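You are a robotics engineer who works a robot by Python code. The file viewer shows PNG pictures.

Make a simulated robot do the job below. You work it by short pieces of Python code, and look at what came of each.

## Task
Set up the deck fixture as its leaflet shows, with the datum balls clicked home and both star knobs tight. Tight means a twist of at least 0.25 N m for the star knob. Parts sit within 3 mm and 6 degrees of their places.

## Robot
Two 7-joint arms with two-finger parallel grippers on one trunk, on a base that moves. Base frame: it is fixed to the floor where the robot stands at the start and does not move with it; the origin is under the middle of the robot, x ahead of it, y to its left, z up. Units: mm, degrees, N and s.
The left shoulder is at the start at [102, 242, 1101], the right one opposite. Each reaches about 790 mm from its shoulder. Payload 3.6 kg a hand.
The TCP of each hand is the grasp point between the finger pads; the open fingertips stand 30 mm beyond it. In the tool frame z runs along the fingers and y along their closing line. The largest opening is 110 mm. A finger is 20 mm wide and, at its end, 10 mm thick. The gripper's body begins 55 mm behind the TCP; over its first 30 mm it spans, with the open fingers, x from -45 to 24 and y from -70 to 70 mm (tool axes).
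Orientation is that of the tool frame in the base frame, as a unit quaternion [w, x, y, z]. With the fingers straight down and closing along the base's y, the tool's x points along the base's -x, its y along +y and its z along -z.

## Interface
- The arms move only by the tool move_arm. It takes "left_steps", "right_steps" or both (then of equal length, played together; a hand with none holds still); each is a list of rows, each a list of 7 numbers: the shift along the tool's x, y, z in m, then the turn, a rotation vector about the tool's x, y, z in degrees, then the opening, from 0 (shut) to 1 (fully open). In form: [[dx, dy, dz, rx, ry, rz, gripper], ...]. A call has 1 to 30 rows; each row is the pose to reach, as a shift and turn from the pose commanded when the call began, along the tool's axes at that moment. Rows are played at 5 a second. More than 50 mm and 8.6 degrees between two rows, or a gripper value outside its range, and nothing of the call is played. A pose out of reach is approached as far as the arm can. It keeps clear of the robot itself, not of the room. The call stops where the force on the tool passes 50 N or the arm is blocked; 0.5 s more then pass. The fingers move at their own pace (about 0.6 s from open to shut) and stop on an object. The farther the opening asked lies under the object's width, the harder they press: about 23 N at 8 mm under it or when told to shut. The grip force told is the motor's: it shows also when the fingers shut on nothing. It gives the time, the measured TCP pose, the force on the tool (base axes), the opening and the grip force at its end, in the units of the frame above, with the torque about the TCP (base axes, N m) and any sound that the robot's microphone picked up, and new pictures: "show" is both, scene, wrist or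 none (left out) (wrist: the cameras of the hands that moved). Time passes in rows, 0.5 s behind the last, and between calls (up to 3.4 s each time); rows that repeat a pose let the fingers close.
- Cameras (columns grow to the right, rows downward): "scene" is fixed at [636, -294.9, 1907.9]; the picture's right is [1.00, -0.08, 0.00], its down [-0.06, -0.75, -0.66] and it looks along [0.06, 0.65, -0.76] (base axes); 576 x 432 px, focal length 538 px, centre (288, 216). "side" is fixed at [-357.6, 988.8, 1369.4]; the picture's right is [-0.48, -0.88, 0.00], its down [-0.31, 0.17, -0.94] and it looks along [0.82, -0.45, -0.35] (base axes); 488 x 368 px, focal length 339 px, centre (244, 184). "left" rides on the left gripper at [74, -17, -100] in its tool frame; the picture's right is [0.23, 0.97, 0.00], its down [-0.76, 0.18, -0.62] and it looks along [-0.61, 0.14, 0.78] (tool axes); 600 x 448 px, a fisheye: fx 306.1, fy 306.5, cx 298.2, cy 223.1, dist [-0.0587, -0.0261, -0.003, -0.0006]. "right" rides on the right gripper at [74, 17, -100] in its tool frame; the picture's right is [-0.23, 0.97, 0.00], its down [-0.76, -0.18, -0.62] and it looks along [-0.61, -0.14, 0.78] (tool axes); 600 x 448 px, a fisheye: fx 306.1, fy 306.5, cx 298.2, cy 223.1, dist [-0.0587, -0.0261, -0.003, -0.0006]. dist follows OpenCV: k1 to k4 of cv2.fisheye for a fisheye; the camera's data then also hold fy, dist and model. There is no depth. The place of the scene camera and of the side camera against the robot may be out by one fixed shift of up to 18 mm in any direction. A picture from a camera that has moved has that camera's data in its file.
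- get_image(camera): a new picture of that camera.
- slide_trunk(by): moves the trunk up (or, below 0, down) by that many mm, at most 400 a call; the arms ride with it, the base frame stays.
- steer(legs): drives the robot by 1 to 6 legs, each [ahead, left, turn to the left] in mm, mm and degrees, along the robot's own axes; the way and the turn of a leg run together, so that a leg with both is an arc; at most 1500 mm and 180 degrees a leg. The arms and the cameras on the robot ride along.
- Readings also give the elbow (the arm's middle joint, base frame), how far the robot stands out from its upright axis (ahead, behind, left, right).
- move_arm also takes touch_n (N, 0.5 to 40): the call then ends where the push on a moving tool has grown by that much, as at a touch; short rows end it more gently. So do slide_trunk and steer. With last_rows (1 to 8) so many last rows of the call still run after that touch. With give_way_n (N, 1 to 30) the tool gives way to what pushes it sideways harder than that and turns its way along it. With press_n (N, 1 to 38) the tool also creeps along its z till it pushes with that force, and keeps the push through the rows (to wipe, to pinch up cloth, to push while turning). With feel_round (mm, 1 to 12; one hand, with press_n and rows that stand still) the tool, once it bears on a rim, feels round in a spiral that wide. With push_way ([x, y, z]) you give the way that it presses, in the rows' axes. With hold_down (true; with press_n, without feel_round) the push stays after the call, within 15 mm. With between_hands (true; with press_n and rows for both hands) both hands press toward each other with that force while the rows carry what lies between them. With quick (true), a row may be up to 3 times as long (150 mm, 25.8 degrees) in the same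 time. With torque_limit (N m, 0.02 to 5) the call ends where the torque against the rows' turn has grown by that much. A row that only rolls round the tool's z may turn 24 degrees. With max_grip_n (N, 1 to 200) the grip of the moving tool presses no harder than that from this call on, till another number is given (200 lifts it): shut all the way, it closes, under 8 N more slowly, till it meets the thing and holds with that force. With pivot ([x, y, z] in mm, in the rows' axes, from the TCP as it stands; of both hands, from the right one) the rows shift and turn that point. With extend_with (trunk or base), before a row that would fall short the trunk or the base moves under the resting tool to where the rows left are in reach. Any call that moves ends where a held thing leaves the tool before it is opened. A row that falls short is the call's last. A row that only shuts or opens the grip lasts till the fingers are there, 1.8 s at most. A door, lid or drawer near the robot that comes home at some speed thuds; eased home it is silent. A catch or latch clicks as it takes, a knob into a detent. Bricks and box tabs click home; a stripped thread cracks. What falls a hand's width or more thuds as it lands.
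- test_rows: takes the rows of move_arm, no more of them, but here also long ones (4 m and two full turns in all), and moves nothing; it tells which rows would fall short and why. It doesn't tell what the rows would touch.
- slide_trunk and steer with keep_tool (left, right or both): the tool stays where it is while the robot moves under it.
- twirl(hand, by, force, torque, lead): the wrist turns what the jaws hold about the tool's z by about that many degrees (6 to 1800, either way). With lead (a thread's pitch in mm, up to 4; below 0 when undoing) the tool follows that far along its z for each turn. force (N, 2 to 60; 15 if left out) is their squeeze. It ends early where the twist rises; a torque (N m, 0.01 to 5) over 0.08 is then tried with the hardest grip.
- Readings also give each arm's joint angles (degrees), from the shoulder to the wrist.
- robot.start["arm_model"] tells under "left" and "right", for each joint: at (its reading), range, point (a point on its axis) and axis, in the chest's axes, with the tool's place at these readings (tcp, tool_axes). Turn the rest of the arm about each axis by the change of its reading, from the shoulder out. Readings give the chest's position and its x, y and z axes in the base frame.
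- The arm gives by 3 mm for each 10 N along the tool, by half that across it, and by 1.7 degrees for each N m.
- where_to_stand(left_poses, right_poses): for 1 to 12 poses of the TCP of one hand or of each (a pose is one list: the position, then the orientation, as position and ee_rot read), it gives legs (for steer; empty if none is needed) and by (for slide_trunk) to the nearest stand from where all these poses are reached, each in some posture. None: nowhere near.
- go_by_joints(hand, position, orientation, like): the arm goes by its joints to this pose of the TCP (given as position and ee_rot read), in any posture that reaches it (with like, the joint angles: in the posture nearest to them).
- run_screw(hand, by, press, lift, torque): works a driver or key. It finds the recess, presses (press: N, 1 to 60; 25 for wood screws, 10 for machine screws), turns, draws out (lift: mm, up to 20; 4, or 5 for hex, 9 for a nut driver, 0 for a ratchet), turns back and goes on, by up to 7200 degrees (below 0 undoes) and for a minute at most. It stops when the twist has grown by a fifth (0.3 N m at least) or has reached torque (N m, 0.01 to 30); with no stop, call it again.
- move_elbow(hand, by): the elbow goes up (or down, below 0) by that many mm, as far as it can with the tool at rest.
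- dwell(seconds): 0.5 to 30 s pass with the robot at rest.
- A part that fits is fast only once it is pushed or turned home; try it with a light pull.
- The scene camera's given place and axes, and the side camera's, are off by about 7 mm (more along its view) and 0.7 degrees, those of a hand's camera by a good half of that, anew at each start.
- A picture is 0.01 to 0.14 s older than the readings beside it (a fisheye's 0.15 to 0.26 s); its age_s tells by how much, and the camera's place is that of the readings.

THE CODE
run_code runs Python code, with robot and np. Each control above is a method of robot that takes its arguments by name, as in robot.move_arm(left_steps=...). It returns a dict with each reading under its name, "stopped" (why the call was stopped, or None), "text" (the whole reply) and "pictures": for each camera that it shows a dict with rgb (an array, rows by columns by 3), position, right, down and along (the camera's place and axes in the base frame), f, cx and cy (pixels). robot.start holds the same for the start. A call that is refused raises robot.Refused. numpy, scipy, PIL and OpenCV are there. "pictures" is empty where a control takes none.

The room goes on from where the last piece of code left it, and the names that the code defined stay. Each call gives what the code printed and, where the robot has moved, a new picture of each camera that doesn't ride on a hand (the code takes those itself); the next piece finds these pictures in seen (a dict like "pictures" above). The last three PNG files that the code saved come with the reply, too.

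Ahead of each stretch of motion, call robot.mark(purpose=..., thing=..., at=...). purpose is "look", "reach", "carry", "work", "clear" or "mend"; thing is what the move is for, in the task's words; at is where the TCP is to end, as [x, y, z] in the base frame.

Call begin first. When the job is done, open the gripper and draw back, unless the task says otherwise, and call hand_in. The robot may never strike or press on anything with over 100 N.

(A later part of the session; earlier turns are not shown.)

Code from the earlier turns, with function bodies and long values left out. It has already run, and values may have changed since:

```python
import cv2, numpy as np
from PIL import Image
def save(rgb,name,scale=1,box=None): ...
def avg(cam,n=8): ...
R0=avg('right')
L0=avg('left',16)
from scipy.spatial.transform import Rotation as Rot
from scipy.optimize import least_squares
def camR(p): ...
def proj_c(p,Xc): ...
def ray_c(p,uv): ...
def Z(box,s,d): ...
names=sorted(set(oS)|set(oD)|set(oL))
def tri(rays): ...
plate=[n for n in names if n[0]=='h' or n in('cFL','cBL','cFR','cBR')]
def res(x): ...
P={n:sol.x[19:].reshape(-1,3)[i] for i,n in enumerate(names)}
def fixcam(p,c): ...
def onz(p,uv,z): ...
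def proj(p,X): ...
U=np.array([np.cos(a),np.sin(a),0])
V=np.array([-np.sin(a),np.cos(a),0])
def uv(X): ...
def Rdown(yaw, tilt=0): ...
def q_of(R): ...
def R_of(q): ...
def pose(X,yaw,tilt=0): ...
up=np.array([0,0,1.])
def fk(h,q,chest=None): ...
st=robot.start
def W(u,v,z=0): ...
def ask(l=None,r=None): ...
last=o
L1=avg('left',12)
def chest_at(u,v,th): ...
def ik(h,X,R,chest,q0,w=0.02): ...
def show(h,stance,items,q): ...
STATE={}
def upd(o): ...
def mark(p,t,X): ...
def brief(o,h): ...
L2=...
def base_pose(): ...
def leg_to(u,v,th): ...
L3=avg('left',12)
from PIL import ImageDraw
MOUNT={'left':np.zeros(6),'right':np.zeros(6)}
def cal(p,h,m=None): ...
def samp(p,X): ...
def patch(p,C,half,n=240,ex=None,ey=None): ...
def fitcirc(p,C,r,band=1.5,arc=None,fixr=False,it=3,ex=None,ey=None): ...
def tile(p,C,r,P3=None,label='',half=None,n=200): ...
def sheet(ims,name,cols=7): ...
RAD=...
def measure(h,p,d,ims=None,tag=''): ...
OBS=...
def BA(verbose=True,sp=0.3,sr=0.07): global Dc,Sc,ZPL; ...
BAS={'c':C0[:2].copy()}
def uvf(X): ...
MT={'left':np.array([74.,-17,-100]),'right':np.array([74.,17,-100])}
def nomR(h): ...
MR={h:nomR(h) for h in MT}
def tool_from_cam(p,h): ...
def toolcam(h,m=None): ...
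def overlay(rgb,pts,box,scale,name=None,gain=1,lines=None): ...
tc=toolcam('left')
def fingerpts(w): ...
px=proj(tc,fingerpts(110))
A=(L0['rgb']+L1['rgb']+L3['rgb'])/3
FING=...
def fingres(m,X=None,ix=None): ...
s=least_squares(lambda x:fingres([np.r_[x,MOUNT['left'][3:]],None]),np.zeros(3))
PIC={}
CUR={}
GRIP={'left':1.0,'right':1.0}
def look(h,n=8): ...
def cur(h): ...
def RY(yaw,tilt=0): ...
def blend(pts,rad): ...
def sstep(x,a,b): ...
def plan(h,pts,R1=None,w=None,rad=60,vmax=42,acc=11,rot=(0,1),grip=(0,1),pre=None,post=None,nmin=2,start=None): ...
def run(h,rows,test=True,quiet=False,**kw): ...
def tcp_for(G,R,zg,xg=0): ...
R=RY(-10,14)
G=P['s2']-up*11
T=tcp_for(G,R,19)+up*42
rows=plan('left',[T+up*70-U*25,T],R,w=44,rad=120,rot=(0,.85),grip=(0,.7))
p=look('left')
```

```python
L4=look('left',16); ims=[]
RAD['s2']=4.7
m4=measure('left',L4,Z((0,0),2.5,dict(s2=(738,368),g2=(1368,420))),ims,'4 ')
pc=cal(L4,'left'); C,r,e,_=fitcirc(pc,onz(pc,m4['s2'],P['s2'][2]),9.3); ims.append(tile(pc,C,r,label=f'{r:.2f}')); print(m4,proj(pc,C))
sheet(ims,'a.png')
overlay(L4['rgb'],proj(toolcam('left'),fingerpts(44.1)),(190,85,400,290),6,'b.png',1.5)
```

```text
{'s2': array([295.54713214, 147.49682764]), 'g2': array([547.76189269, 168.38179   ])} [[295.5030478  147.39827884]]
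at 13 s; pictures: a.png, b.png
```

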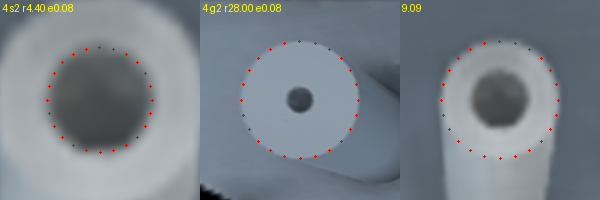

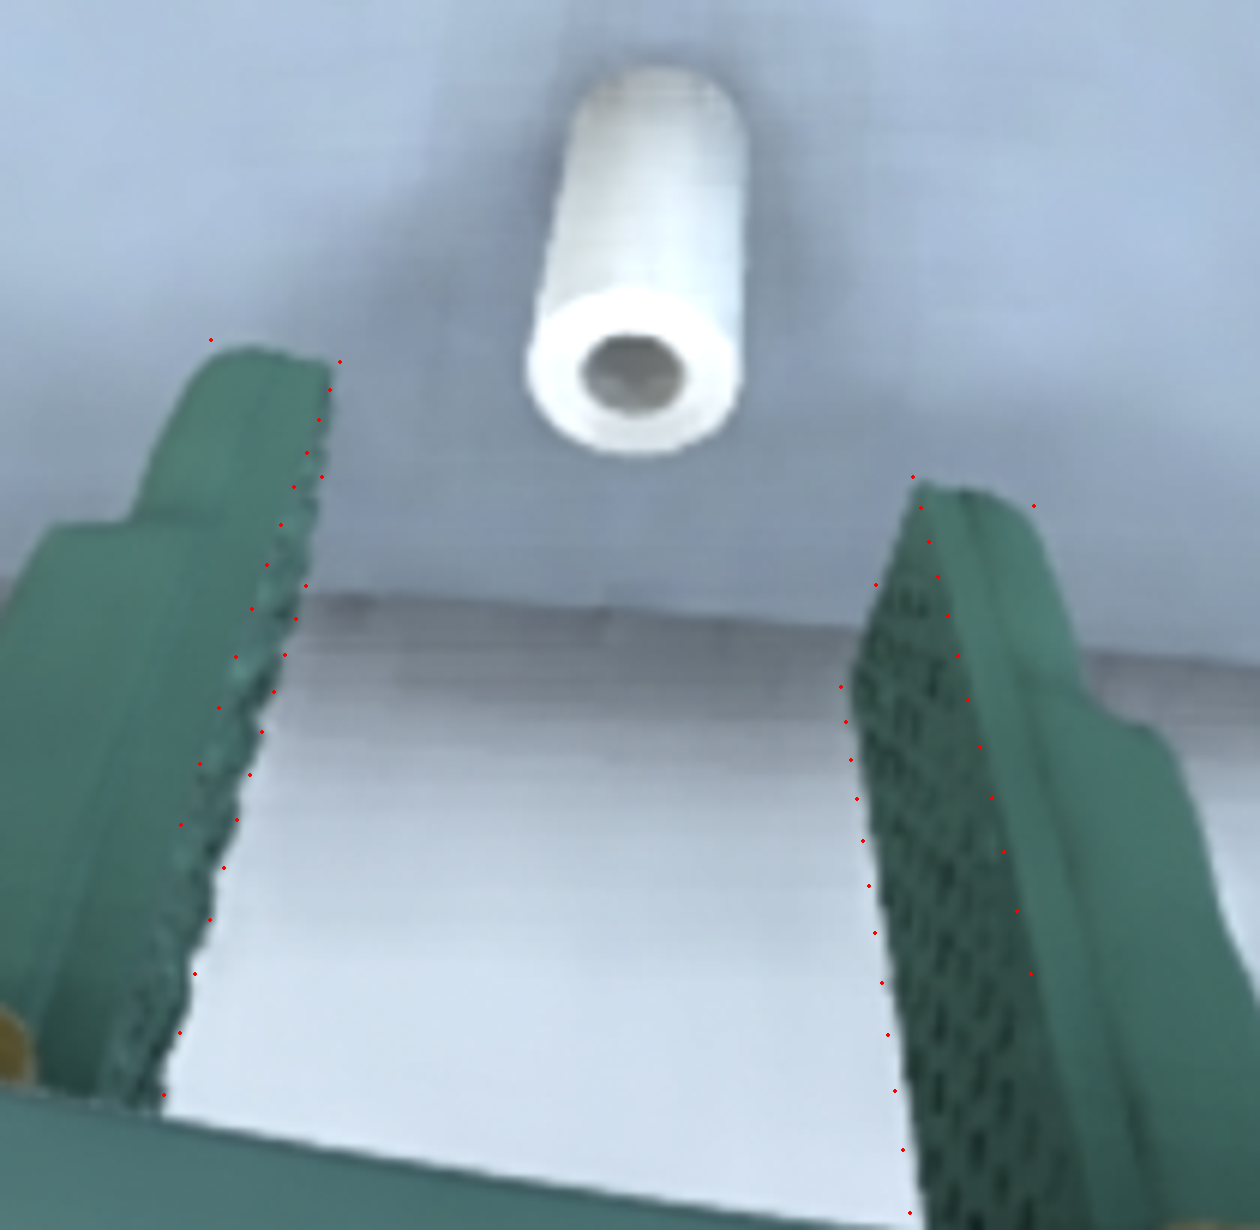

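```python
FING={'left':[(1,-1,110,(177.9,135.5)),(-1,-1,110,(176.6,170.6)),(1,1,110,(404.6,180.9)),(-1,1,110,(390.4,211.0)),(1,-1,44.1,(245.5,146.3)),(1,1,44.1,(343.0,165.2)),(-1,1,44.1,(331.5,199.2))],'right':[]}
FP={}
def fingres(m,X=None,ix=None):
    obs=[];J=[];
    def pr(par):
        out=[]
        for i,h in enumerate(('left','right')):
            if FING[h]:
                pts=np.array([[sx*(10+par[1]),sy*(w+par[0])/2,30] for sx,sy,w,px in FING[h]],float)
                out.append((proj(toolcam(h,m[i]),pts)-np.array([f[3] for f in FING[h]])).ravel()/0.4)
        return np.r_[np.concatenate(out),par[0]/2,par[1]/0.7]
    r0=pr([0,0]); J=np.c_[pr([1,0])-r0,pr([0,1])-r0]; par=-np.linalg.lstsq(J,r0,rcond=None)[0]; FP['par']=par
    return r0+J@par
EXTRA=[fingres]
OBS.append(dict(h='left',p=L4,o=m4,s=0.15))
# the picture after the trunk slide was taken while the trunk still settled: give it a free pose
OBS[1]['s']=0.6
BA(); print(FP, fingres([MOUNT['left'],None]).round(1)*0.4)
for n in ['s2','g2','c2','w2','hiL','stR','stL','s1','g1','br1']: print(n,uvf(P[n]),BAS['sd'][n].round(1))
pc=cal(L4,'left'); print(proj(pc,P['s2']),m4['s2'])
C,r,e,_=fitcirc(pc,onz(pc,m4['s2'],P['s2'][2]),9.); print(uvf(C),r)
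```

```text
rms 0.47 plate z 870.33 1.05
mount [[ 3.96  1.22  6.63 -0.29 -0.23  0.02]
 [-0.    0.    0.   -0.    0.   -0.  ]] 
sd [[0.24 0.26 0.68 0.08 0.08 0.08]
 [2.5  2.5  2.5  0.35 0.35 0.35]]
view err [[ 0.13 -0.06 -0.92  0.11  0.07  0.03]
 [-0.19  0.18  0.15 -0.04 -0.09 -0.13]
 [ 0.06  0.11  0.2  -0.07 -0.01  0.06]
 [-0.11 -0.22 -0.08  0.03 -0.01 -0.  ]]
{'par': array([ 1.83201753, -0.30906071])} [ 0.08  0.04  0.2   0.12 -0.04  0.08 -0.12  0.24 -0.04 -0.52  0.08  0.36
 -0.   -0.4   0.36 -0.16]
s2 [1114.5  343.1  890.4] [1.1 0.5 1.4]
g2 [1099.   517.   886.7] [0.7 0.7 0.9]
c2 [998.8 388.3 862.1] [0.9 0.6 1.3]
w2 [795.2 256.8 857.7] [0.7 0.5 1.1]
hiL [636.5 218.9 870.3] [0.6 0.5 1. ]
stR [637.   82.7 942.8] [0.8 0.8 1.4]
stL [636.1 263.8 942.4] [0.8 0.7 1.3]
s1 [1046.3  600.5  891.9] [1.2 1.1 1.4]
g1 [834.9 598.9 886.8] [0.7 0.9 1.2]
br1 [793.6 151.1 871.5] [0.7 0.5 1.1]
[[295.24401196 146.87167081]] [295.54713214 147.49682764]
[1114.8  343.3  890.4] 9.1010020114503
at 13 s; pictures: none, as the robot has not moved
```

```python
S2top=C.copy()
R=RY(-10,14); T=tcp_for(S2top-up*12,R,19)
rows=plan('left',[T],R,w=32,vmax=16,acc=8,post=[0,0])
mark('reach','sleeve',T)
o=run('left',rows)
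L5=look('left',12); t,Rt=CUR['left']; print('err',(t-T).round(2))
pc=cal(L5,'left'); ims=[]
C2,r,e,_=fitcirc(pc,S2top,4.5); ims.append(tile(pc,C2,r,half=14,label=f'{r:.2f}')); print(uvf(C2),uvf(S2top),'in tool',(Rt.T@(C2-t)).round(2))
overlay(L5['rgb'],proj(pc,[S2top,S2top-up*40]),(190,85,400,290),4,'b.png',1.2); sheet(ims,'a.png')
```

```text
t 15.1 stop None | pos [882.2, 754.3, 894.9] uv [1108.6  343.8] F [0.1, 0.1, 0.5] T [-0.02, -0.01, -0.01] w 16.1 g 23.0 q [85.2, 49.7, -95.4, 42.2, 108.5, -72.6, 50.5]
    left_mean force : [0.08, 0.04, 0.04]
    right_mean force : [0.24, 0.03, 0.35]
    left joints allow a turn about the tool's z of : [220.0, -120.0]
err [-1.65 -0.6  -1.96]
[1112.4  343.4  890.4] [1114.8  343.3  890.4] in tool [-2.65 -0.05  5.3 ]
at 15 s; pictures: scene, side, b.png, a.png
```

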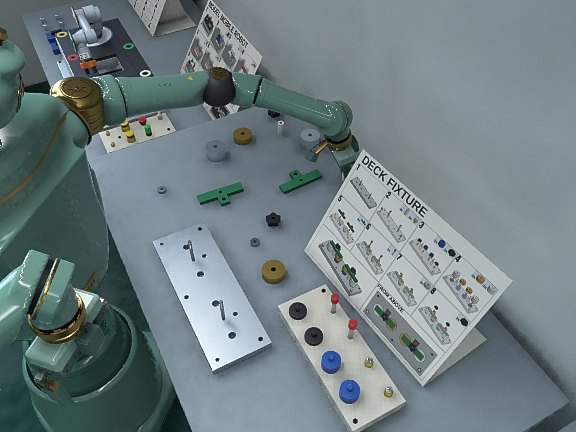

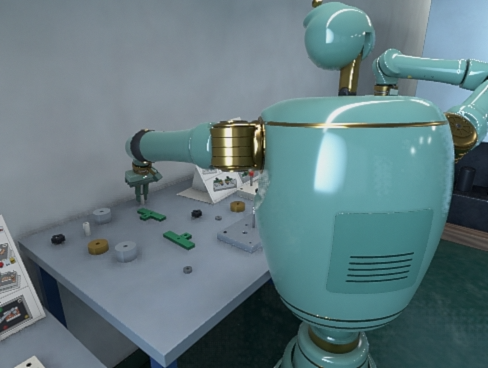

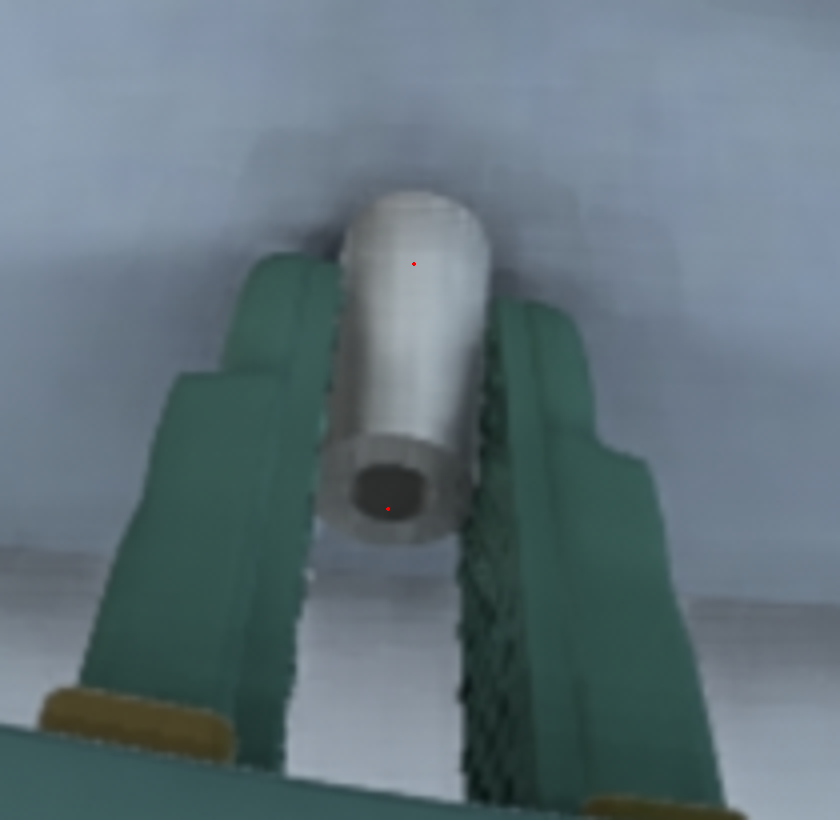

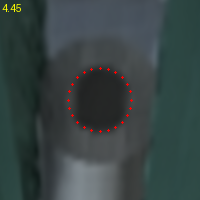

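```python
for i in range(3):
    g=robot.get_image(camera='left'); print(g['pictures']['left']['position'],g['pictures']['left']['along'],g['text'],g['taken'])
print(STATE['left_position'],STATE['left_ee_rot'],CUR['left'][0], STATE['chest position'])
ims=[]
for p in (L3,L4,L5):
    pc=cal(p,'left'); C,r,e,_=fitcirc(pc,P['g2'],28,band=3.5); ims.append(tile(pc,C,r,label=f'{r:.2f}')); print(uvf(C),r)
    ims.append(Image.fromarray(np.clip(patch(pc,P['c2']+U*60,25,200),0,255).astype(np.uint8)))
sheet(ims,'a.png')
overlay(L5['rgb'],proj(cal(L5,'left'),[P['g2']]),(0,0,600,330),2.5,'b.png')
```

```text
[792.  716.1 973.5] [ 0.7285  0.3151 -0.6082] taken 
[792.  716.1 973.5] [ 0.7285  0.3151 -0.6082] taken 
[792.  716.1 973.5] [ 0.7285  0.3151 -0.6082] taken 
[882.2, 754.3, 894.9] [0.123, -0.115, 0.986, 0.015] [882.02765733 754.57822363 894.89053987] [165.9, 448.4, 1208.1]
[1098.1  516.8  886.7] 28.279259211235836
[1099.4  517.4  886.7] 28.086273320199314
[1097.6  515.8  886.7] 27.987735843659472
at 15 s; pictures: a.png, b.png
```

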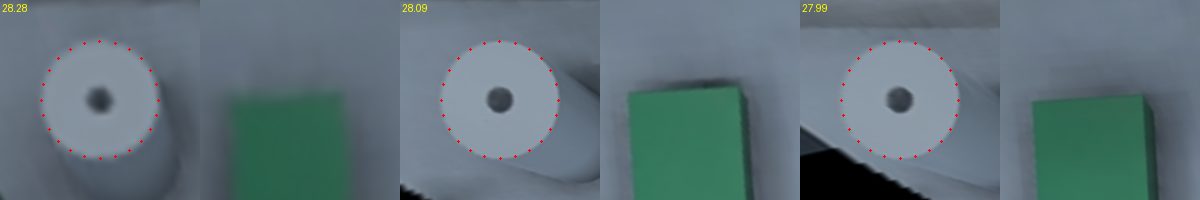

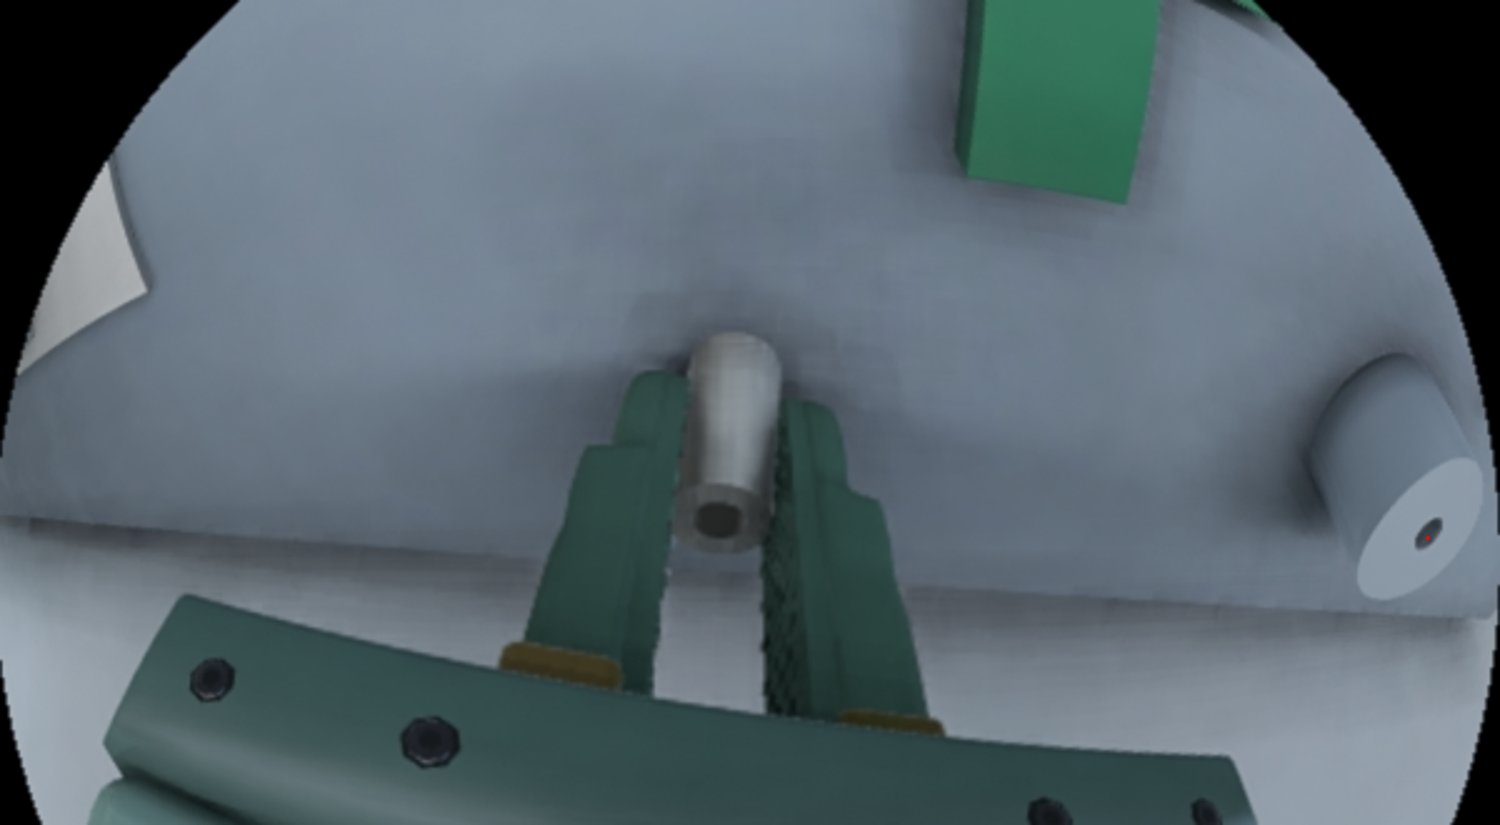

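```python
EST={}
def kf_meas(h,t,R,st_,sr_):
    if h not in EST or EST[h] is None: EST[h]=[np.array(t,float),R,st_**2,sr_**2]; return
    e=EST[h]; k=e[2]/(e[2]+st_**2); e[0]=e[0]+k*(t-e[0]); e[2]*=1-k
    k=e[3]/(e[3]+sr_**2); e[1]=e[1]@Rot.from_rotvec(k*Rot.from_matrix(e[1].T@R).as_rotvec()).as_matrix(); e[3]*=1-k
LOG=[]
def sense(h,row=None,verbose=True):
    """update the pose estimate after a call; row: last row if it was played to its end in free air"""
    pred=None
    if row is None: EST[h]=None
    else:
        e=EST[h]; d=np.array(row[:3])*1000
        e[0]=e[0]+e[1]@d; e[1]=e[1]@Rot.from_rotvec(np.radians(row[3:6])).as_matrix()
        e[2]+=(0.2+0.0015*np.linalg.norm(d))**2; e[3]+=(0.03+0.0002*np.linalg.norm(d))**2; pred=(e[0].copy(),e[1].copy())
    tr,Rr=np.array(STATE[h+'_position']),R_of(STATE[h+'_ee_rot']).as_matrix()
    tc_,Rc=tool_from_cam(robot.get_image(camera=h)['pictures'][h],h)
    kf_meas(h,tr,Rr,0.7,0.12); kf_meas(h,tc_,Rc,0.8,0.1)
    LOG.append((h,pred,(tr,Rr),(tc_,Rc)))
    if pred and verbose:
        a=lambda R:np.degrees(Rot.from_matrix(R@pred[1].T).as_rotvec()).round(2)
        print('   vs cmd: read',(tr-pred[0]).round(1),a(Rr),'cam',(tc_-pred[0]).round(1),a(Rc))
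def cur(h): return EST[h][0].copy(),EST[h][1].copy()
def at_pose(p,h,t,R):
    q=dict(p); q['position']=t+R@MT[h]; q['right'],q['down'],q['along']=(R@MR[h]).T; return q
def look(h,n=10):
    p=at_pose(avg(h,n),h,*cur(h)); PIC[h]=p; return p
def run(h,rows,test=True,quiet=False,free=None,**kw):
    if test:
        t=robot.test_rows(**{h+'_steps':rows})
        if 'every row is in reach' not in t['text']: raise RuntimeError('NOT RUN: '+t['text'])
    o=upd(robot.move_arm(**{h+'_steps':rows},**kw)); GRIP[h]=rows[-1][6]
    if not quiet: brief(o,h)
    if free is None: free=o['stopped'] is None and not any(k in kw for k in('press_n','give_way_n'))
    sense(h,rows[-1] if free else None,not quiet)
    return o
t5,R5=tool_from_cam(L5,'left')
EST['left']=[t5+np.array([.57,.06,.68]),R5,0.35**2,0.07**2]
L5f=at_pose(L5,'left',*cur('left')); pc=cal(L5f,'left'); t,Rt=cur('left')
pxtop=proj(cal(L5,'left'),C2)[0]
for z in (887,888,889,890,891,892):
    Ct=onz(pc,pxtop,z)
    Cb,r,e,_=fitcirc(pc,Ct-up*40,9,band=2.5,arc=[(110,240)],fixr=True)
    Co,ro,eo,_=fitcirc(pc,Ct,9,band=1.2)
    print(z,uvf(Ct),'bottom',uvf(Cb),round(e,2),'OD',round(2*ro,2),'tool',(Rt.T@(Ct-t)).round(2))
pc4=cal(at_pose(L4,'left',t-np.array([1.3,1.1,-41.4]),tool_from_cam(L4,'left')[1]),'left')
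for z in (888,889,890,891,892):
    Ct=onz(pc4,m4['s2'],z); Cb,r,e,_=fitcirc(pc4,Ct-up*40,9,band=2.5,arc=[(110,240)],fixr=True); Co,ro,eo,_=fitcirc(pc4,Ct,9,band=1.2); print('L4',z,uvf(Ct),uvf(Cb),round(2*ro,2))
```

```text
887 [1117.8  343.   887. ] bottom [1116.   343.1  847. ] 0.08 OD 18.69 tool [-6.37  0.57 10.47]
888 [1116.6  343.1  888. ] bottom [1115.3  343.2  848. ] 0.09 OD 18.47 tool [-5.46  0.42  9.2 ]
889 [1115.4  343.1  889. ] bottom [1114.6  343.2  849. ] 0.08 OD 18.26 tool [-4.55  0.27  7.94]
890 [1114.2  343.2  890. ] bottom [1113.9  343.2  850. ] 0.1 OD 18.03 tool [-3.64  0.12  6.68]
891 [1113.   343.3  891. ] bottom [1113.1  343.2  851. ] 0.09 OD 17.79 tool [-2.73 -0.03  5.41]
892 [1111.8  343.3  892. ] bottom [1112.4  343.2  852. ] 0.09 OD 17.59 tool [-1.82 -0.18  4.15]
L4 888 [1114.6  343.2  888. ] [1114.3  343.1  848. ] 18.36
L4 889 [1113.8  343.2  889. ] [1113.8  343.1  849. ] 18.22
L4 890 [1113.   343.3  890. ] [1113.3  343.1  850. ] 18.07
L4 891 [1112.3  343.3  891. ] [1112.7  343.2  851. ] 17.92
L4 892 [1111.5  343.3  892. ] [1112.2  343.2  852. ] 17.78
at 15 s; pictures: none, as the robot has not moved
```

```python
HELD={}
def hold(h,X,height):
    t,R=cur(h); HELD[h]=dict(top=R.T@(X-t),ax=R.T@up,hgt=height); print('held top in tool',HELD[h]['top'].round(2))
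def tcp_place(h,Xtop,R): return Xtop-R@HELD[h]['top']
hold('left',onz(pc,pxtop,890.2),40)
R=RY(-45,14); T=tcp_place('left',P['stR']+up*(14+40),R); t0,_=cur('left')
rows=plan('left',[t0+up*110-U*15,W(870,310,1040),T+up*35,T],R,rad=[(70,90),110,(80,35)],rot=(.15,.9))
print(len(rows))
mark('carry','sleeve',T)
o=run('left',rows)
p=look('left',16); pc=cal(p,'left'); t,Rt=cur('left'); top=t+Rt@HELD['left']['top']
overlay(p['rgb'],proj(pc,[P[n] for n in plate+['stR','sbR','stL','sbL','boF','boBR']]+[top]),(0,0,600,330),2.5,'a.png')
```

```text
held top in tool [-3.46  0.09  6.42]
Traceback (most recent call last):
  File "code23", line 8, in <module>
    rows=plan('left',[t0+up*110-U*15,W(870,310,1040),T+up*35,T],R,rad=[(70,90),110,(80,35)],rot=(.15,.9))
  File "code17", line 22, in plan
    C=blend([t0]+list(pts),rad); s=np.r_[0,np.cumsum(np.linalg.norm(np.diff(C,axis=0),axis=1))]; Ln=max(s[-1],1e-6)
  File "code17", line 12, in blend
    a,b,c=pts[i-1:i+2]; r=rad[i-1] if np.ndim(rad) else rad
                                      ~~~~~~~^^^^^
ValueError: setting an array element with a sequence. The requested array has an inhomogeneous shape after 1 dimensions. The detected shape was (3,) + inhomogeneous part.
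at 15 s; pictures: none, as the robot has not moved
```

```python
def blend(pts,rad):
    pts=[np.array(p,float) for p in pts]; out=[pts[0]]
    for i in range(1,len(pts)-1):
        a,b,c=pts[i-1:i+2]; r=rad[i-1] if isinstance(rad,list) else rad
        la,lc=np.linalg.norm(a-b),np.linalg.norm(c-b)
        ra,rc=(r if isinstance(r,tuple) else (r,r))
        p0=b+(a-b)/la*min(ra,la*(0.999 if i==1 else 0.5)); p1=b+(c-b)/lc*min(rc,lc*(0.999 if i==len(pts)-2 else 0.5))
        out+= [(1-t)**2*p0+2*t*(1-t)*b+t*t*p1 for t in np.linspace(0,1,25)]
    out.append(pts[-1]); return np.array(out)
rows=plan('left',[t0+up*110-U*15,W(870,310,1040),T+up*35,T],R,rad=[(70,90),110,(80,35)],rot=(.15,.9))
print(len(rows))
mark('carry','sleeve',T)
o=run('left',rows)
p=look('left',16); pc=cal(p,'left'); t,Rt=cur('left'); top=t+Rt@HELD['left']['top']
overlay(p['rgb'],proj(pc,[P[n] for n in plate+['stR','sbR','stL','sbL','boF','boBR']]+[top]),(0,0,600,330),2.5,'a.png')
```

```text
20
t 20.2 stop None | pos [548.2, 330.7, 1002.9] uv [634.3  86.9] F [-0.1, 0.2, 0.3] T [-0.01, 0.01, 0.01] w 16.1 g 23.0 q [105.6, 19.4, -101.7, 110.0, 108.8, -95.0, 121.2]
    left joints allow a turn about the tool's z of : [320.0, -80.0]
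   vs cmd: read [0.4 1.1 0.7] [ 0.18  0.28 -0.12] cam [1.7 0.9 2. ] [ 0.11  0.18 -0.01]
at 20 s; pictures: scene, side, a.png
```

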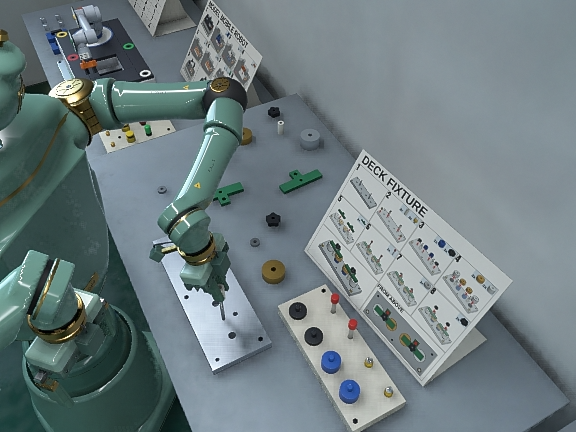

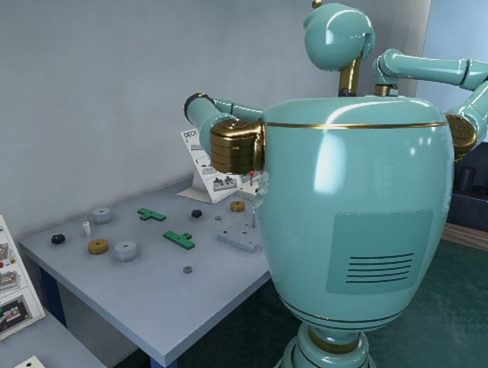

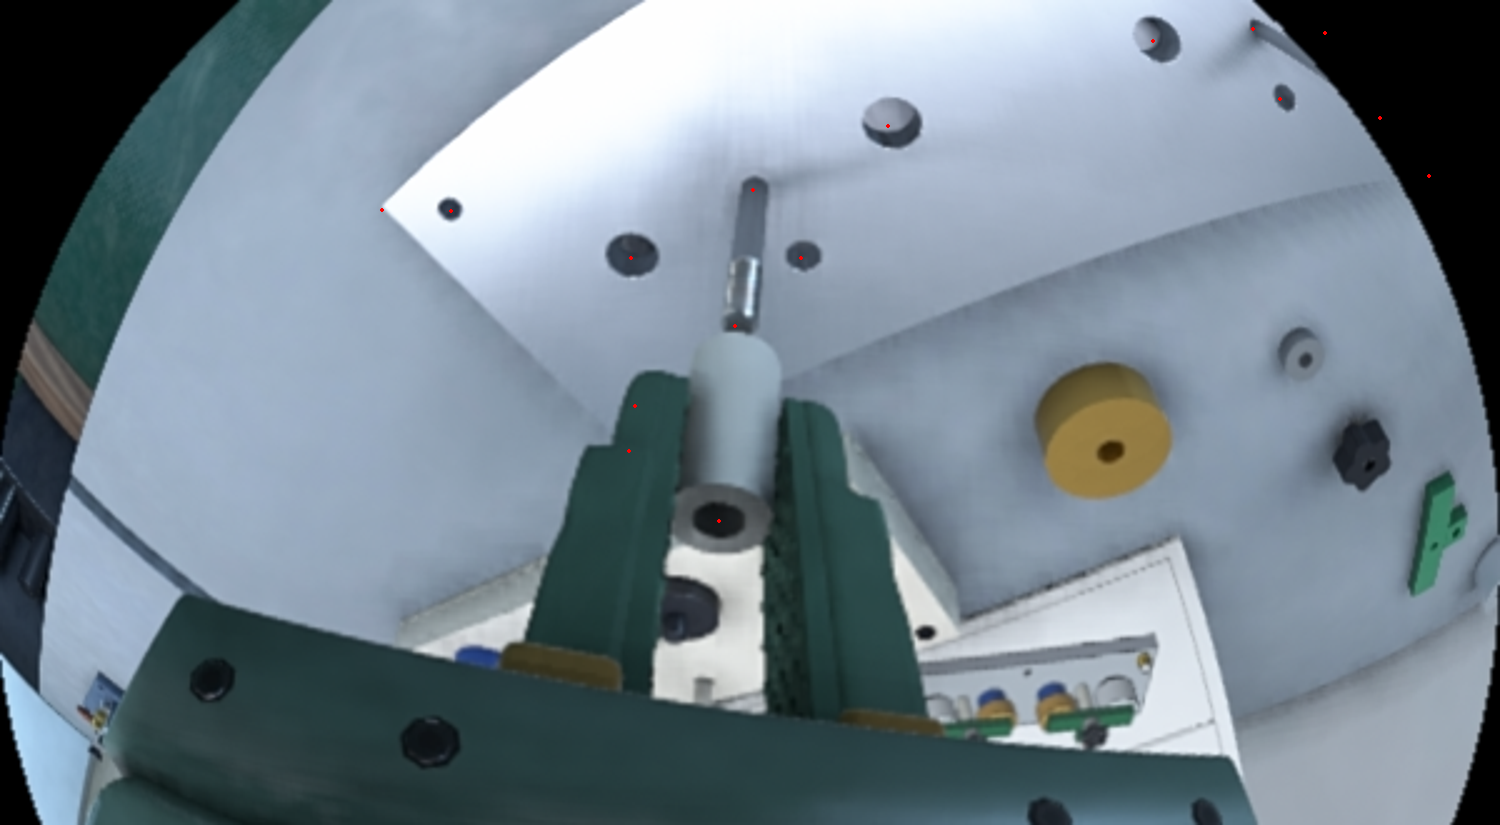

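```python
L6=p; ims=[]
m6=measure('left',L6,{n:None for n in ['hbR','hoR','hpR','hiR','hiL','hpL','br1','w2']},ims,'6 ')
sheet(ims,'a.png',8)
OBS[4]['p']=at_pose(L4,'left',t5+np.array([.57,.06,.68])-np.array([1.0,1.0,-41.6]),tool_from_cam(L4,'left')[1])
OBS.append(dict(h='left',p=L6,o=m6,s=0.15,o2=Z((0,0),2.5,dict(rbL=(926,632),k1=(1370,465),c2=(1434,546)))))
BA(sp=0.7,sr=0.09)
def plate_frame():
    pts=np.array([P[n] for n in('hoR','hiR','hiL','hoL')]); O=pts.mean(0); pv=np.polyfit([-135,-45,45,135],pts,1)[0]; print('scale',np.linalg.norm(pv)); pv[2]=0; pv/=np.linalg.norm(pv); pu=np.cross(pv,up); return O,pu,pv
O,PU,PV=plate_frame(); print(uvf(O),np.degrees(np.arctan2(PU[1],PU[0])))
for n in plate+['stL','stR','sbL','sbR','boF','boBL','boBR']: print(n,np.round([(P[n]-O)@PU,(P[n]-O)@PV,P[n][2]-O[2]],2))
```

```text
rms 0.44 plate z 871.43 1.11
mount [[ 3.96  1.38  7.04 -0.2  -0.24  0.06]
 [ 0.   -0.    0.    0.   -0.    0.  ]] 
sd [[0.26 0.28 0.64 0.09 0.09 0.07]
 [2.5  2.5  2.5  0.35 0.35 0.35]]
view err [[-0.23  1.08  0.15 -0.01 -0.04 -0.09]
 [ 0.13  0.03  0.42 -0.01 -0.03  0.08]
 [-0.3  -0.21 -0.44  0.01 -0.    0.02]
 [-0.3  -0.33  1.32 -0.04 -0.01 -0.02]]
scale 1.0018886230407662
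[636.  174.2 871.4] 23.383006684142188
cBL [ 67.8  189.84  -0.  ]
cBR [  68.06 -189.87    0.  ]
cFL [-68.29 190.01  -0.  ]
cFR [ -67.88 -191.17    0.  ]
hbL [-49.98 172.85   0.  ]
hbR [ -49.92 -172.19    0.  ]
hiL [ 0.17 45.09 -0.  ]
hiR [ -0.06 -45.04   0.  ]
hoL [-9.0000e-02  1.3524e+02  0.0000e+00]
hoR [-1.0000e-02 -1.3529e+02 -0.0000e+00]
hpL [2.821e+01 9.017e+01 1.000e-02]
hpR [ 27.83 -90.1   -0.  ]
stL [-5.000e-02  8.998e+01  7.186e+01]
stR [  0.43 -90.66  72.28]
sbL [-1.000e-02  8.957e+01  5.700e-01]
sbR [-5.000e-02 -9.011e+01 -3.700e-01]
boF [-51.97   0.07   1.29]
boBL [ 49.62 171.84   2.55]
boBR [  49.99 -172.28    1.48]
at 20 s; pictures: a.png
```

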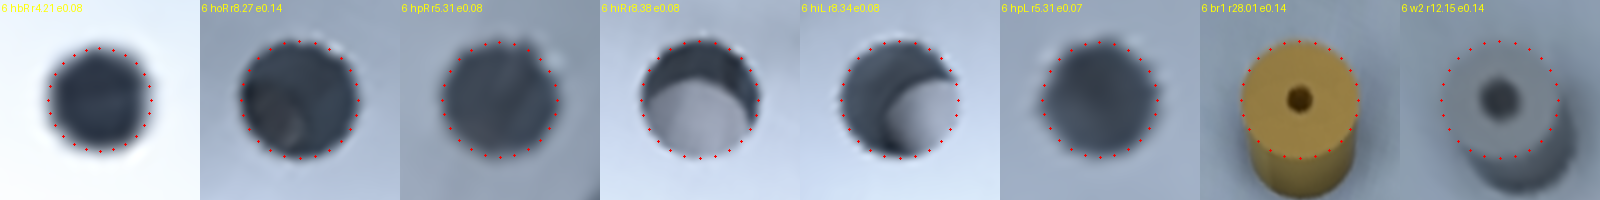

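```python
NOM=dict(hoR=(0,-135,0),hiR=(0,-45,0),hiL=(0,45,0),hoL=(0,135,0),hpR=(28,-90,0),hpL=(28,90,0),hbR=(-50,-172,0),hbL=(-50,172,0),cFL=(-68,190,0),cFR=(-68,-190,0),cBL=(68,190,0),cBR=(68,-190,0),sbL=(0,90,0),sbR=(0,-90,0),stL=(0,90,72),stR=(0,-90,72))
def gridres(m,X,ix):
    Q=np.array([X[ix[n]] for n in NOM]); N=np.array(list(NOM.values()),float); Qc=Q-Q.mean(0); Nc=N-N.mean(0)
    a=np.arctan2((Nc[:,0]*Qc[:,1]-Nc[:,1]*Qc[:,0]).sum(),(Nc[:,:2]*Qc[:,:2]).sum()); Rz=Rot.from_euler('z',a).as_matrix()
    sg=np.full(N.shape,0.04); sg[-2:,2]=2
    d=Qc-Nc@Rz.T; d-=d[:-2].mean(0)
    return (d/sg).ravel()
EXTRA=[fingres,gridres]
BA(sp=0.7,sr=0.09); O,PU,PV=plate_frame(); print(uvf(O),FP,P['stR']-O)
def PL(a,b,z=0): return O+PU*a+PV*b+up*z
def pnp(h,p,m,sp=1.0,sr=0.1,spx=0.15):
    """hand pose that makes the measured pixels fit the map"""
    t0,R0=tool_from_cam(p,h); X=np.array([P[n] for n in m]); px=np.array(list(m.values()))
    def pose(x): return t0+x[:3],Rot.from_rotvec(np.radians(x[3:])).as_matrix()@R0
    def f(x): return np.r_[((proj(cal(at_pose(p,h,*pose(x)),h),X)-px)/spx).ravel(),x[:3]/sp,x[3:]/sr]
    s=least_squares(f,np.zeros(6),loss='soft_l1'); sd=np.sqrt(np.diag(np.linalg.inv(s.jac.T@s.jac)))
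    print('pnp shift',s.x.round(2),'sd',sd.round(2),'rms px',(np.sqrt(np.mean(s.fun[:-6]**2))*spx).round(2))
    return pose(s.x)
tp,Rp=pnp('left',L6,{k:v for k,v in m6.items() if k[0]=='h'})
# redo the in-hand fit with the present mount
pc5=cal(L5f,'left'); t5f,R5f=tool_from_cam(L5f,'left')
def inhand_cyl(pc,px,z0,r,hgt,arc):
    zs=z0+np.array([-1.5,0,1.5]); rs=[];ds=[]
    for z in zs:
        Ct=onz(pc,px,z); Co,ro,eo,_=fitcirc(pc,Ct,r,band=1.2); rs.append(ro)
        Cb,_,e,_=fitcirc(pc,Ct-up*hgt,r,band=2.5,arc=arc,fixr=True); dv=Ct-pc['position']; dv[2]=0; ds.append((Cb-Ct)@dv/np.linalg.norm(dv))
    return np.polyval(np.polyfit(rs,zs,1),r),np.polyval(np.polyfit(ds,zs,1),0)
zz=inhand_cyl(pc5,pxtop,890,9,40,[(110,240)]); print(zz)
HELD['left']['top']=R5f.T@(onz(pc5,pxtop,np.mean(zz))-t5f); print(HELD['left'])
top=tp+Rp@HELD['left']['top']; bot=top-Rp@HELD['left']['ax']*40
print('axis',(Rp@HELD['left']['ax']).round(4),'bottom - stud top',uvf(bot-PL(0,-90,72)))
pcp=cal(at_pose(L6,'left',tp,Rp),'left')
ring=lambda C,r,n=24:[C+r*(np.cos(a)*U+np.sin(a)*V) for a in np.linspace(0,2*np.pi,n,endpoint=False)]
overlay(L6['rgb'],proj(pcp,ring(PL(0,-90,0),4,12)+ring(PL(0,-90,72),4,12)+ring(bot,9)+ring(top,9)),(255,60,345,230),7,'a.png',1.2)
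```

```text
rms 0.46 plate z 872.2 0.7
mount [[ 4.08  1.29  7.03 -0.24 -0.28  0.03]
 [ 0.   -0.   -0.   -0.   -0.    0.  ]] 
sd [[0.24 0.27 0.64 0.09 0.09 0.07]
 [2.5  2.5  2.5  0.35 0.35 0.35]]
view err [[-0.2   1.04  0.38 -0.02 -0.05 -0.11]
 [ 0.11 -0.05  0.28  0.01 -0.04  0.08]
 [-0.52 -0.15 -0.58  0.01 -0.    0.02]
 [-0.13 -0.08  0.92 -0.09 -0.01 -0.02]]
scale 1.0000201725912385
[636.  174.2 872.2] {'par': array([ 1.62268609, -0.33695389])} [ 35.71831869 -82.60916519  72.33927593]
pnp shift [ 0.8  -0.3  -0.48 -0.03 -0.06  0.03] sd [0.29 0.21 0.16 0.07 0.12 0.05] rms px 0.12
(np.float64(889.7591505167529), np.float64(890.6017948860789))
{'top': array([-3.43611428,  0.11059488,  6.43831757]), 'ax': array([-2.46988250e-01,  8.95030412e-04, -9.69018061e-01]), 'hgt': 40}
axis [ 0.0073 -0.0025  1.    ] bottom - stud top [ 2.3 -1.4 13.1]
at 20 s; pictures: a.png
```

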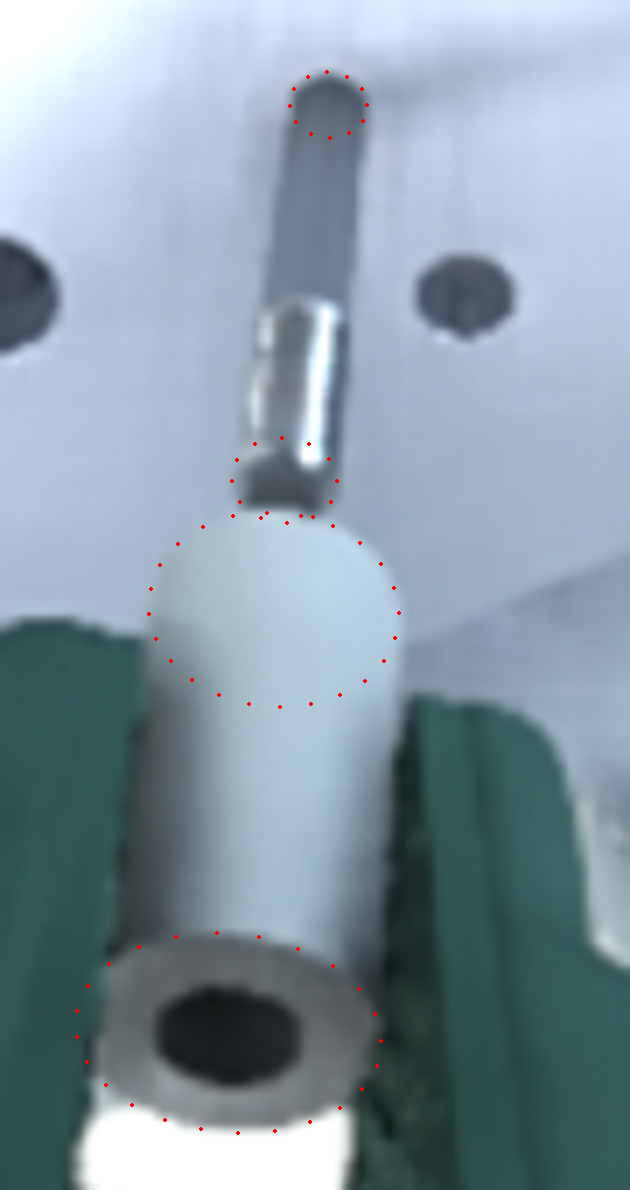

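```python
def set_pose(h,t,R): EST[h]=[t.copy(),R.copy(),0.25**2,0.07**2]
def upright(h,R=None):
    R=cur(h)[1] if R is None else R; a=R@HELD[h]['ax']; return Rot.from_rotvec(np.cross(a,up)).as_matrix()@R
def rows_to(h,poses,g=None):
    t0,R0=cur(h); g=GRIP[h] if g is None else g
    return [[float(x) for x in list(R0.T@(t-t0)/1000)+list(np.degrees(Rot.from_matrix(R0.T@R).as_rotvec()))+[g]] for t,R in poses]
def insert_rows(h,Xtop_final,R,zs):
    T=tcp_place(h,Xtop_final,R); return rows_to(h,[(T+up*z,R) for z in zs]),T
set_pose('left',tp,Rp); R=upright('left')
rows,T=insert_rows('left',PL(0,-90,40),R,[81,77,74,71,68,63,58,53,48,43,38,33,28,23,18,13,8,4,1,-1,-2.5])
mark('carry','sleeve',T)
o=run('left',rows,touch_n=4)
print('above seat',uvf(cur('left')[0]-T))
p=look('left'); save(p['rgb'],'a.png',2.5,(0,0,600,330))
```

```text
t 22.9 stop stopped in row 11 (left hand): the force on the tool changed by as much as was asked; the commanded pose now lies on the row's line, as far along as the tool got | pos [545.1, 330.5, 965.7] uv [631.4  87.9] F [2.2, 1.6, -0.3] T [0.04, -0.06, 0.01] w 16.1 g 23.0 q [101.7, 18.3, -104.1, 109.8, 102.5, -92.8, 122.5]
    left joints allow a turn about the tool's z of : [300.0, -50.0]
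    stopped in row 11 (left hand) : the force on the tool changed by as much as was asked; the commanded pose now lies on the row's line, as far along as the tool got
above seat [-1.4  0.1 49. ]
at 23 s; pictures: scene, side, a.png
```

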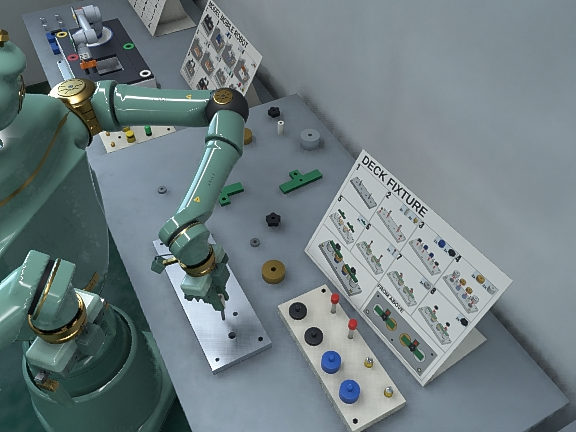

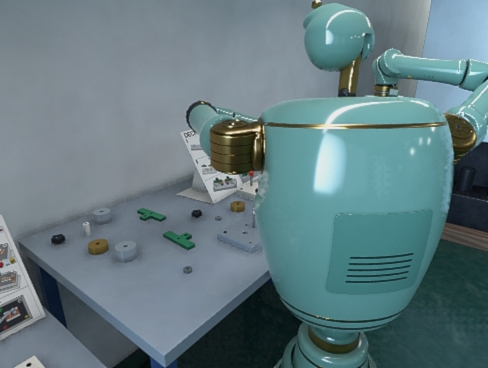

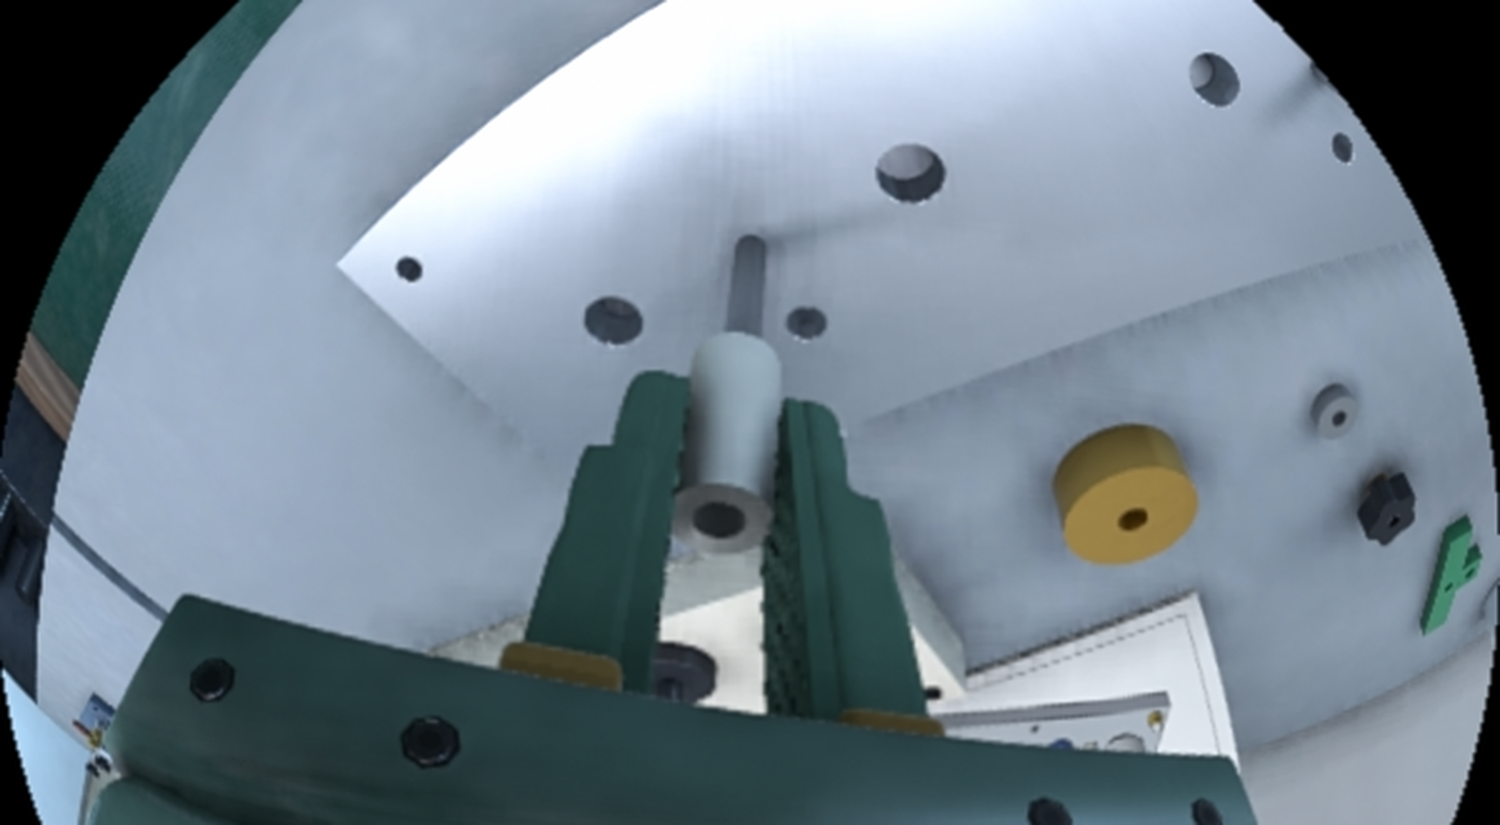

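```python
def relocate(h,ns,p=None,show=None,add=False,**kw):
    p=p or PIC[h]; ims=[]
    m=measure(h,p,{n:None for n in ns},ims)
    if show: sheet(ims,show,8)
    t,R=pnp(h,p,m,**kw); set_pose(h,t,R)
    if add: OBS.append(dict(h=h,p=p,o=m,s=0.15))
    return m
m7=relocate('left',['hbR','hoR','hpR','hiR','hiL','hpL'],add=True)
t,R=cur('left'); top=t+R@HELD['left']['top']; bot=top-R@HELD['left']['ax']*40
print('axis',(R@HELD['left']['ax']).round(4),'bottom',uvf(bot-PL(0,-90,0)),'top',uvf(top-PL(0,-90,0)))
```

```text
pnp shift [ 1.52 -0.48  1.13 -0.02 -0.05  0.01] sd [0.21 0.15 0.12 0.06 0.1  0.04] rms px 0.08
axis [-0.0028 -0.0024  1.    ] bottom [ 0.  -0.9 50.1] top [-0.1 -0.9 90.1]
at 23 s; pictures: none, as the robot has not moved
```

```python
T=t+U*0.6+V*0.5-up*50.1
rows=rows_to('left',[(T+up*z,R) for z in [46,41,36,31,26,21,16,11,7,4,1.5,-0.5,-2]])
o=run('left',rows,touch_n=7)
p=look('left'); m=relocate('left',['hbR','hoR','hiR','hiL','hpL'])
t,R=cur('left'); top=t+R@HELD['left']['top']; print('top',uvf(top-PL(0,-90,0)))
save(p['rgb'],'a.png',2.5,(0,0,600,330))
```

```text
t 23.9 stop stopped in row 2 (left hand): the force on the tool changed by as much as was asked; the commanded pose now lies on the row's line, as far along as the tool got | pos [545.1, 330.4, 965.5] uv [631.3  87.8] F [2.9, 0.8, 2.4] T [0.04, -0.05, 0.0] w 16.1 g 23.2 q [101.7, 18.3, -104.1, 109.8, 102.4, -92.8, 122.6]
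    left joints allow a turn about the tool's z of : [300.0, -50.0]
    stopped in row 2 (left hand) : the force on the tool changed by as much as was asked; the commanded pose now lies on the row's line, as far along as the tool got
pnp shift [ 1.29 -0.51  1.1   0.03 -0.04  0.03] sd [0.21 0.16 0.13 0.07 0.11 0.04] rms px 0.08
top [-0.4 -0.9 89.9]
at 24 s; pictures: scene, side, a.png
```

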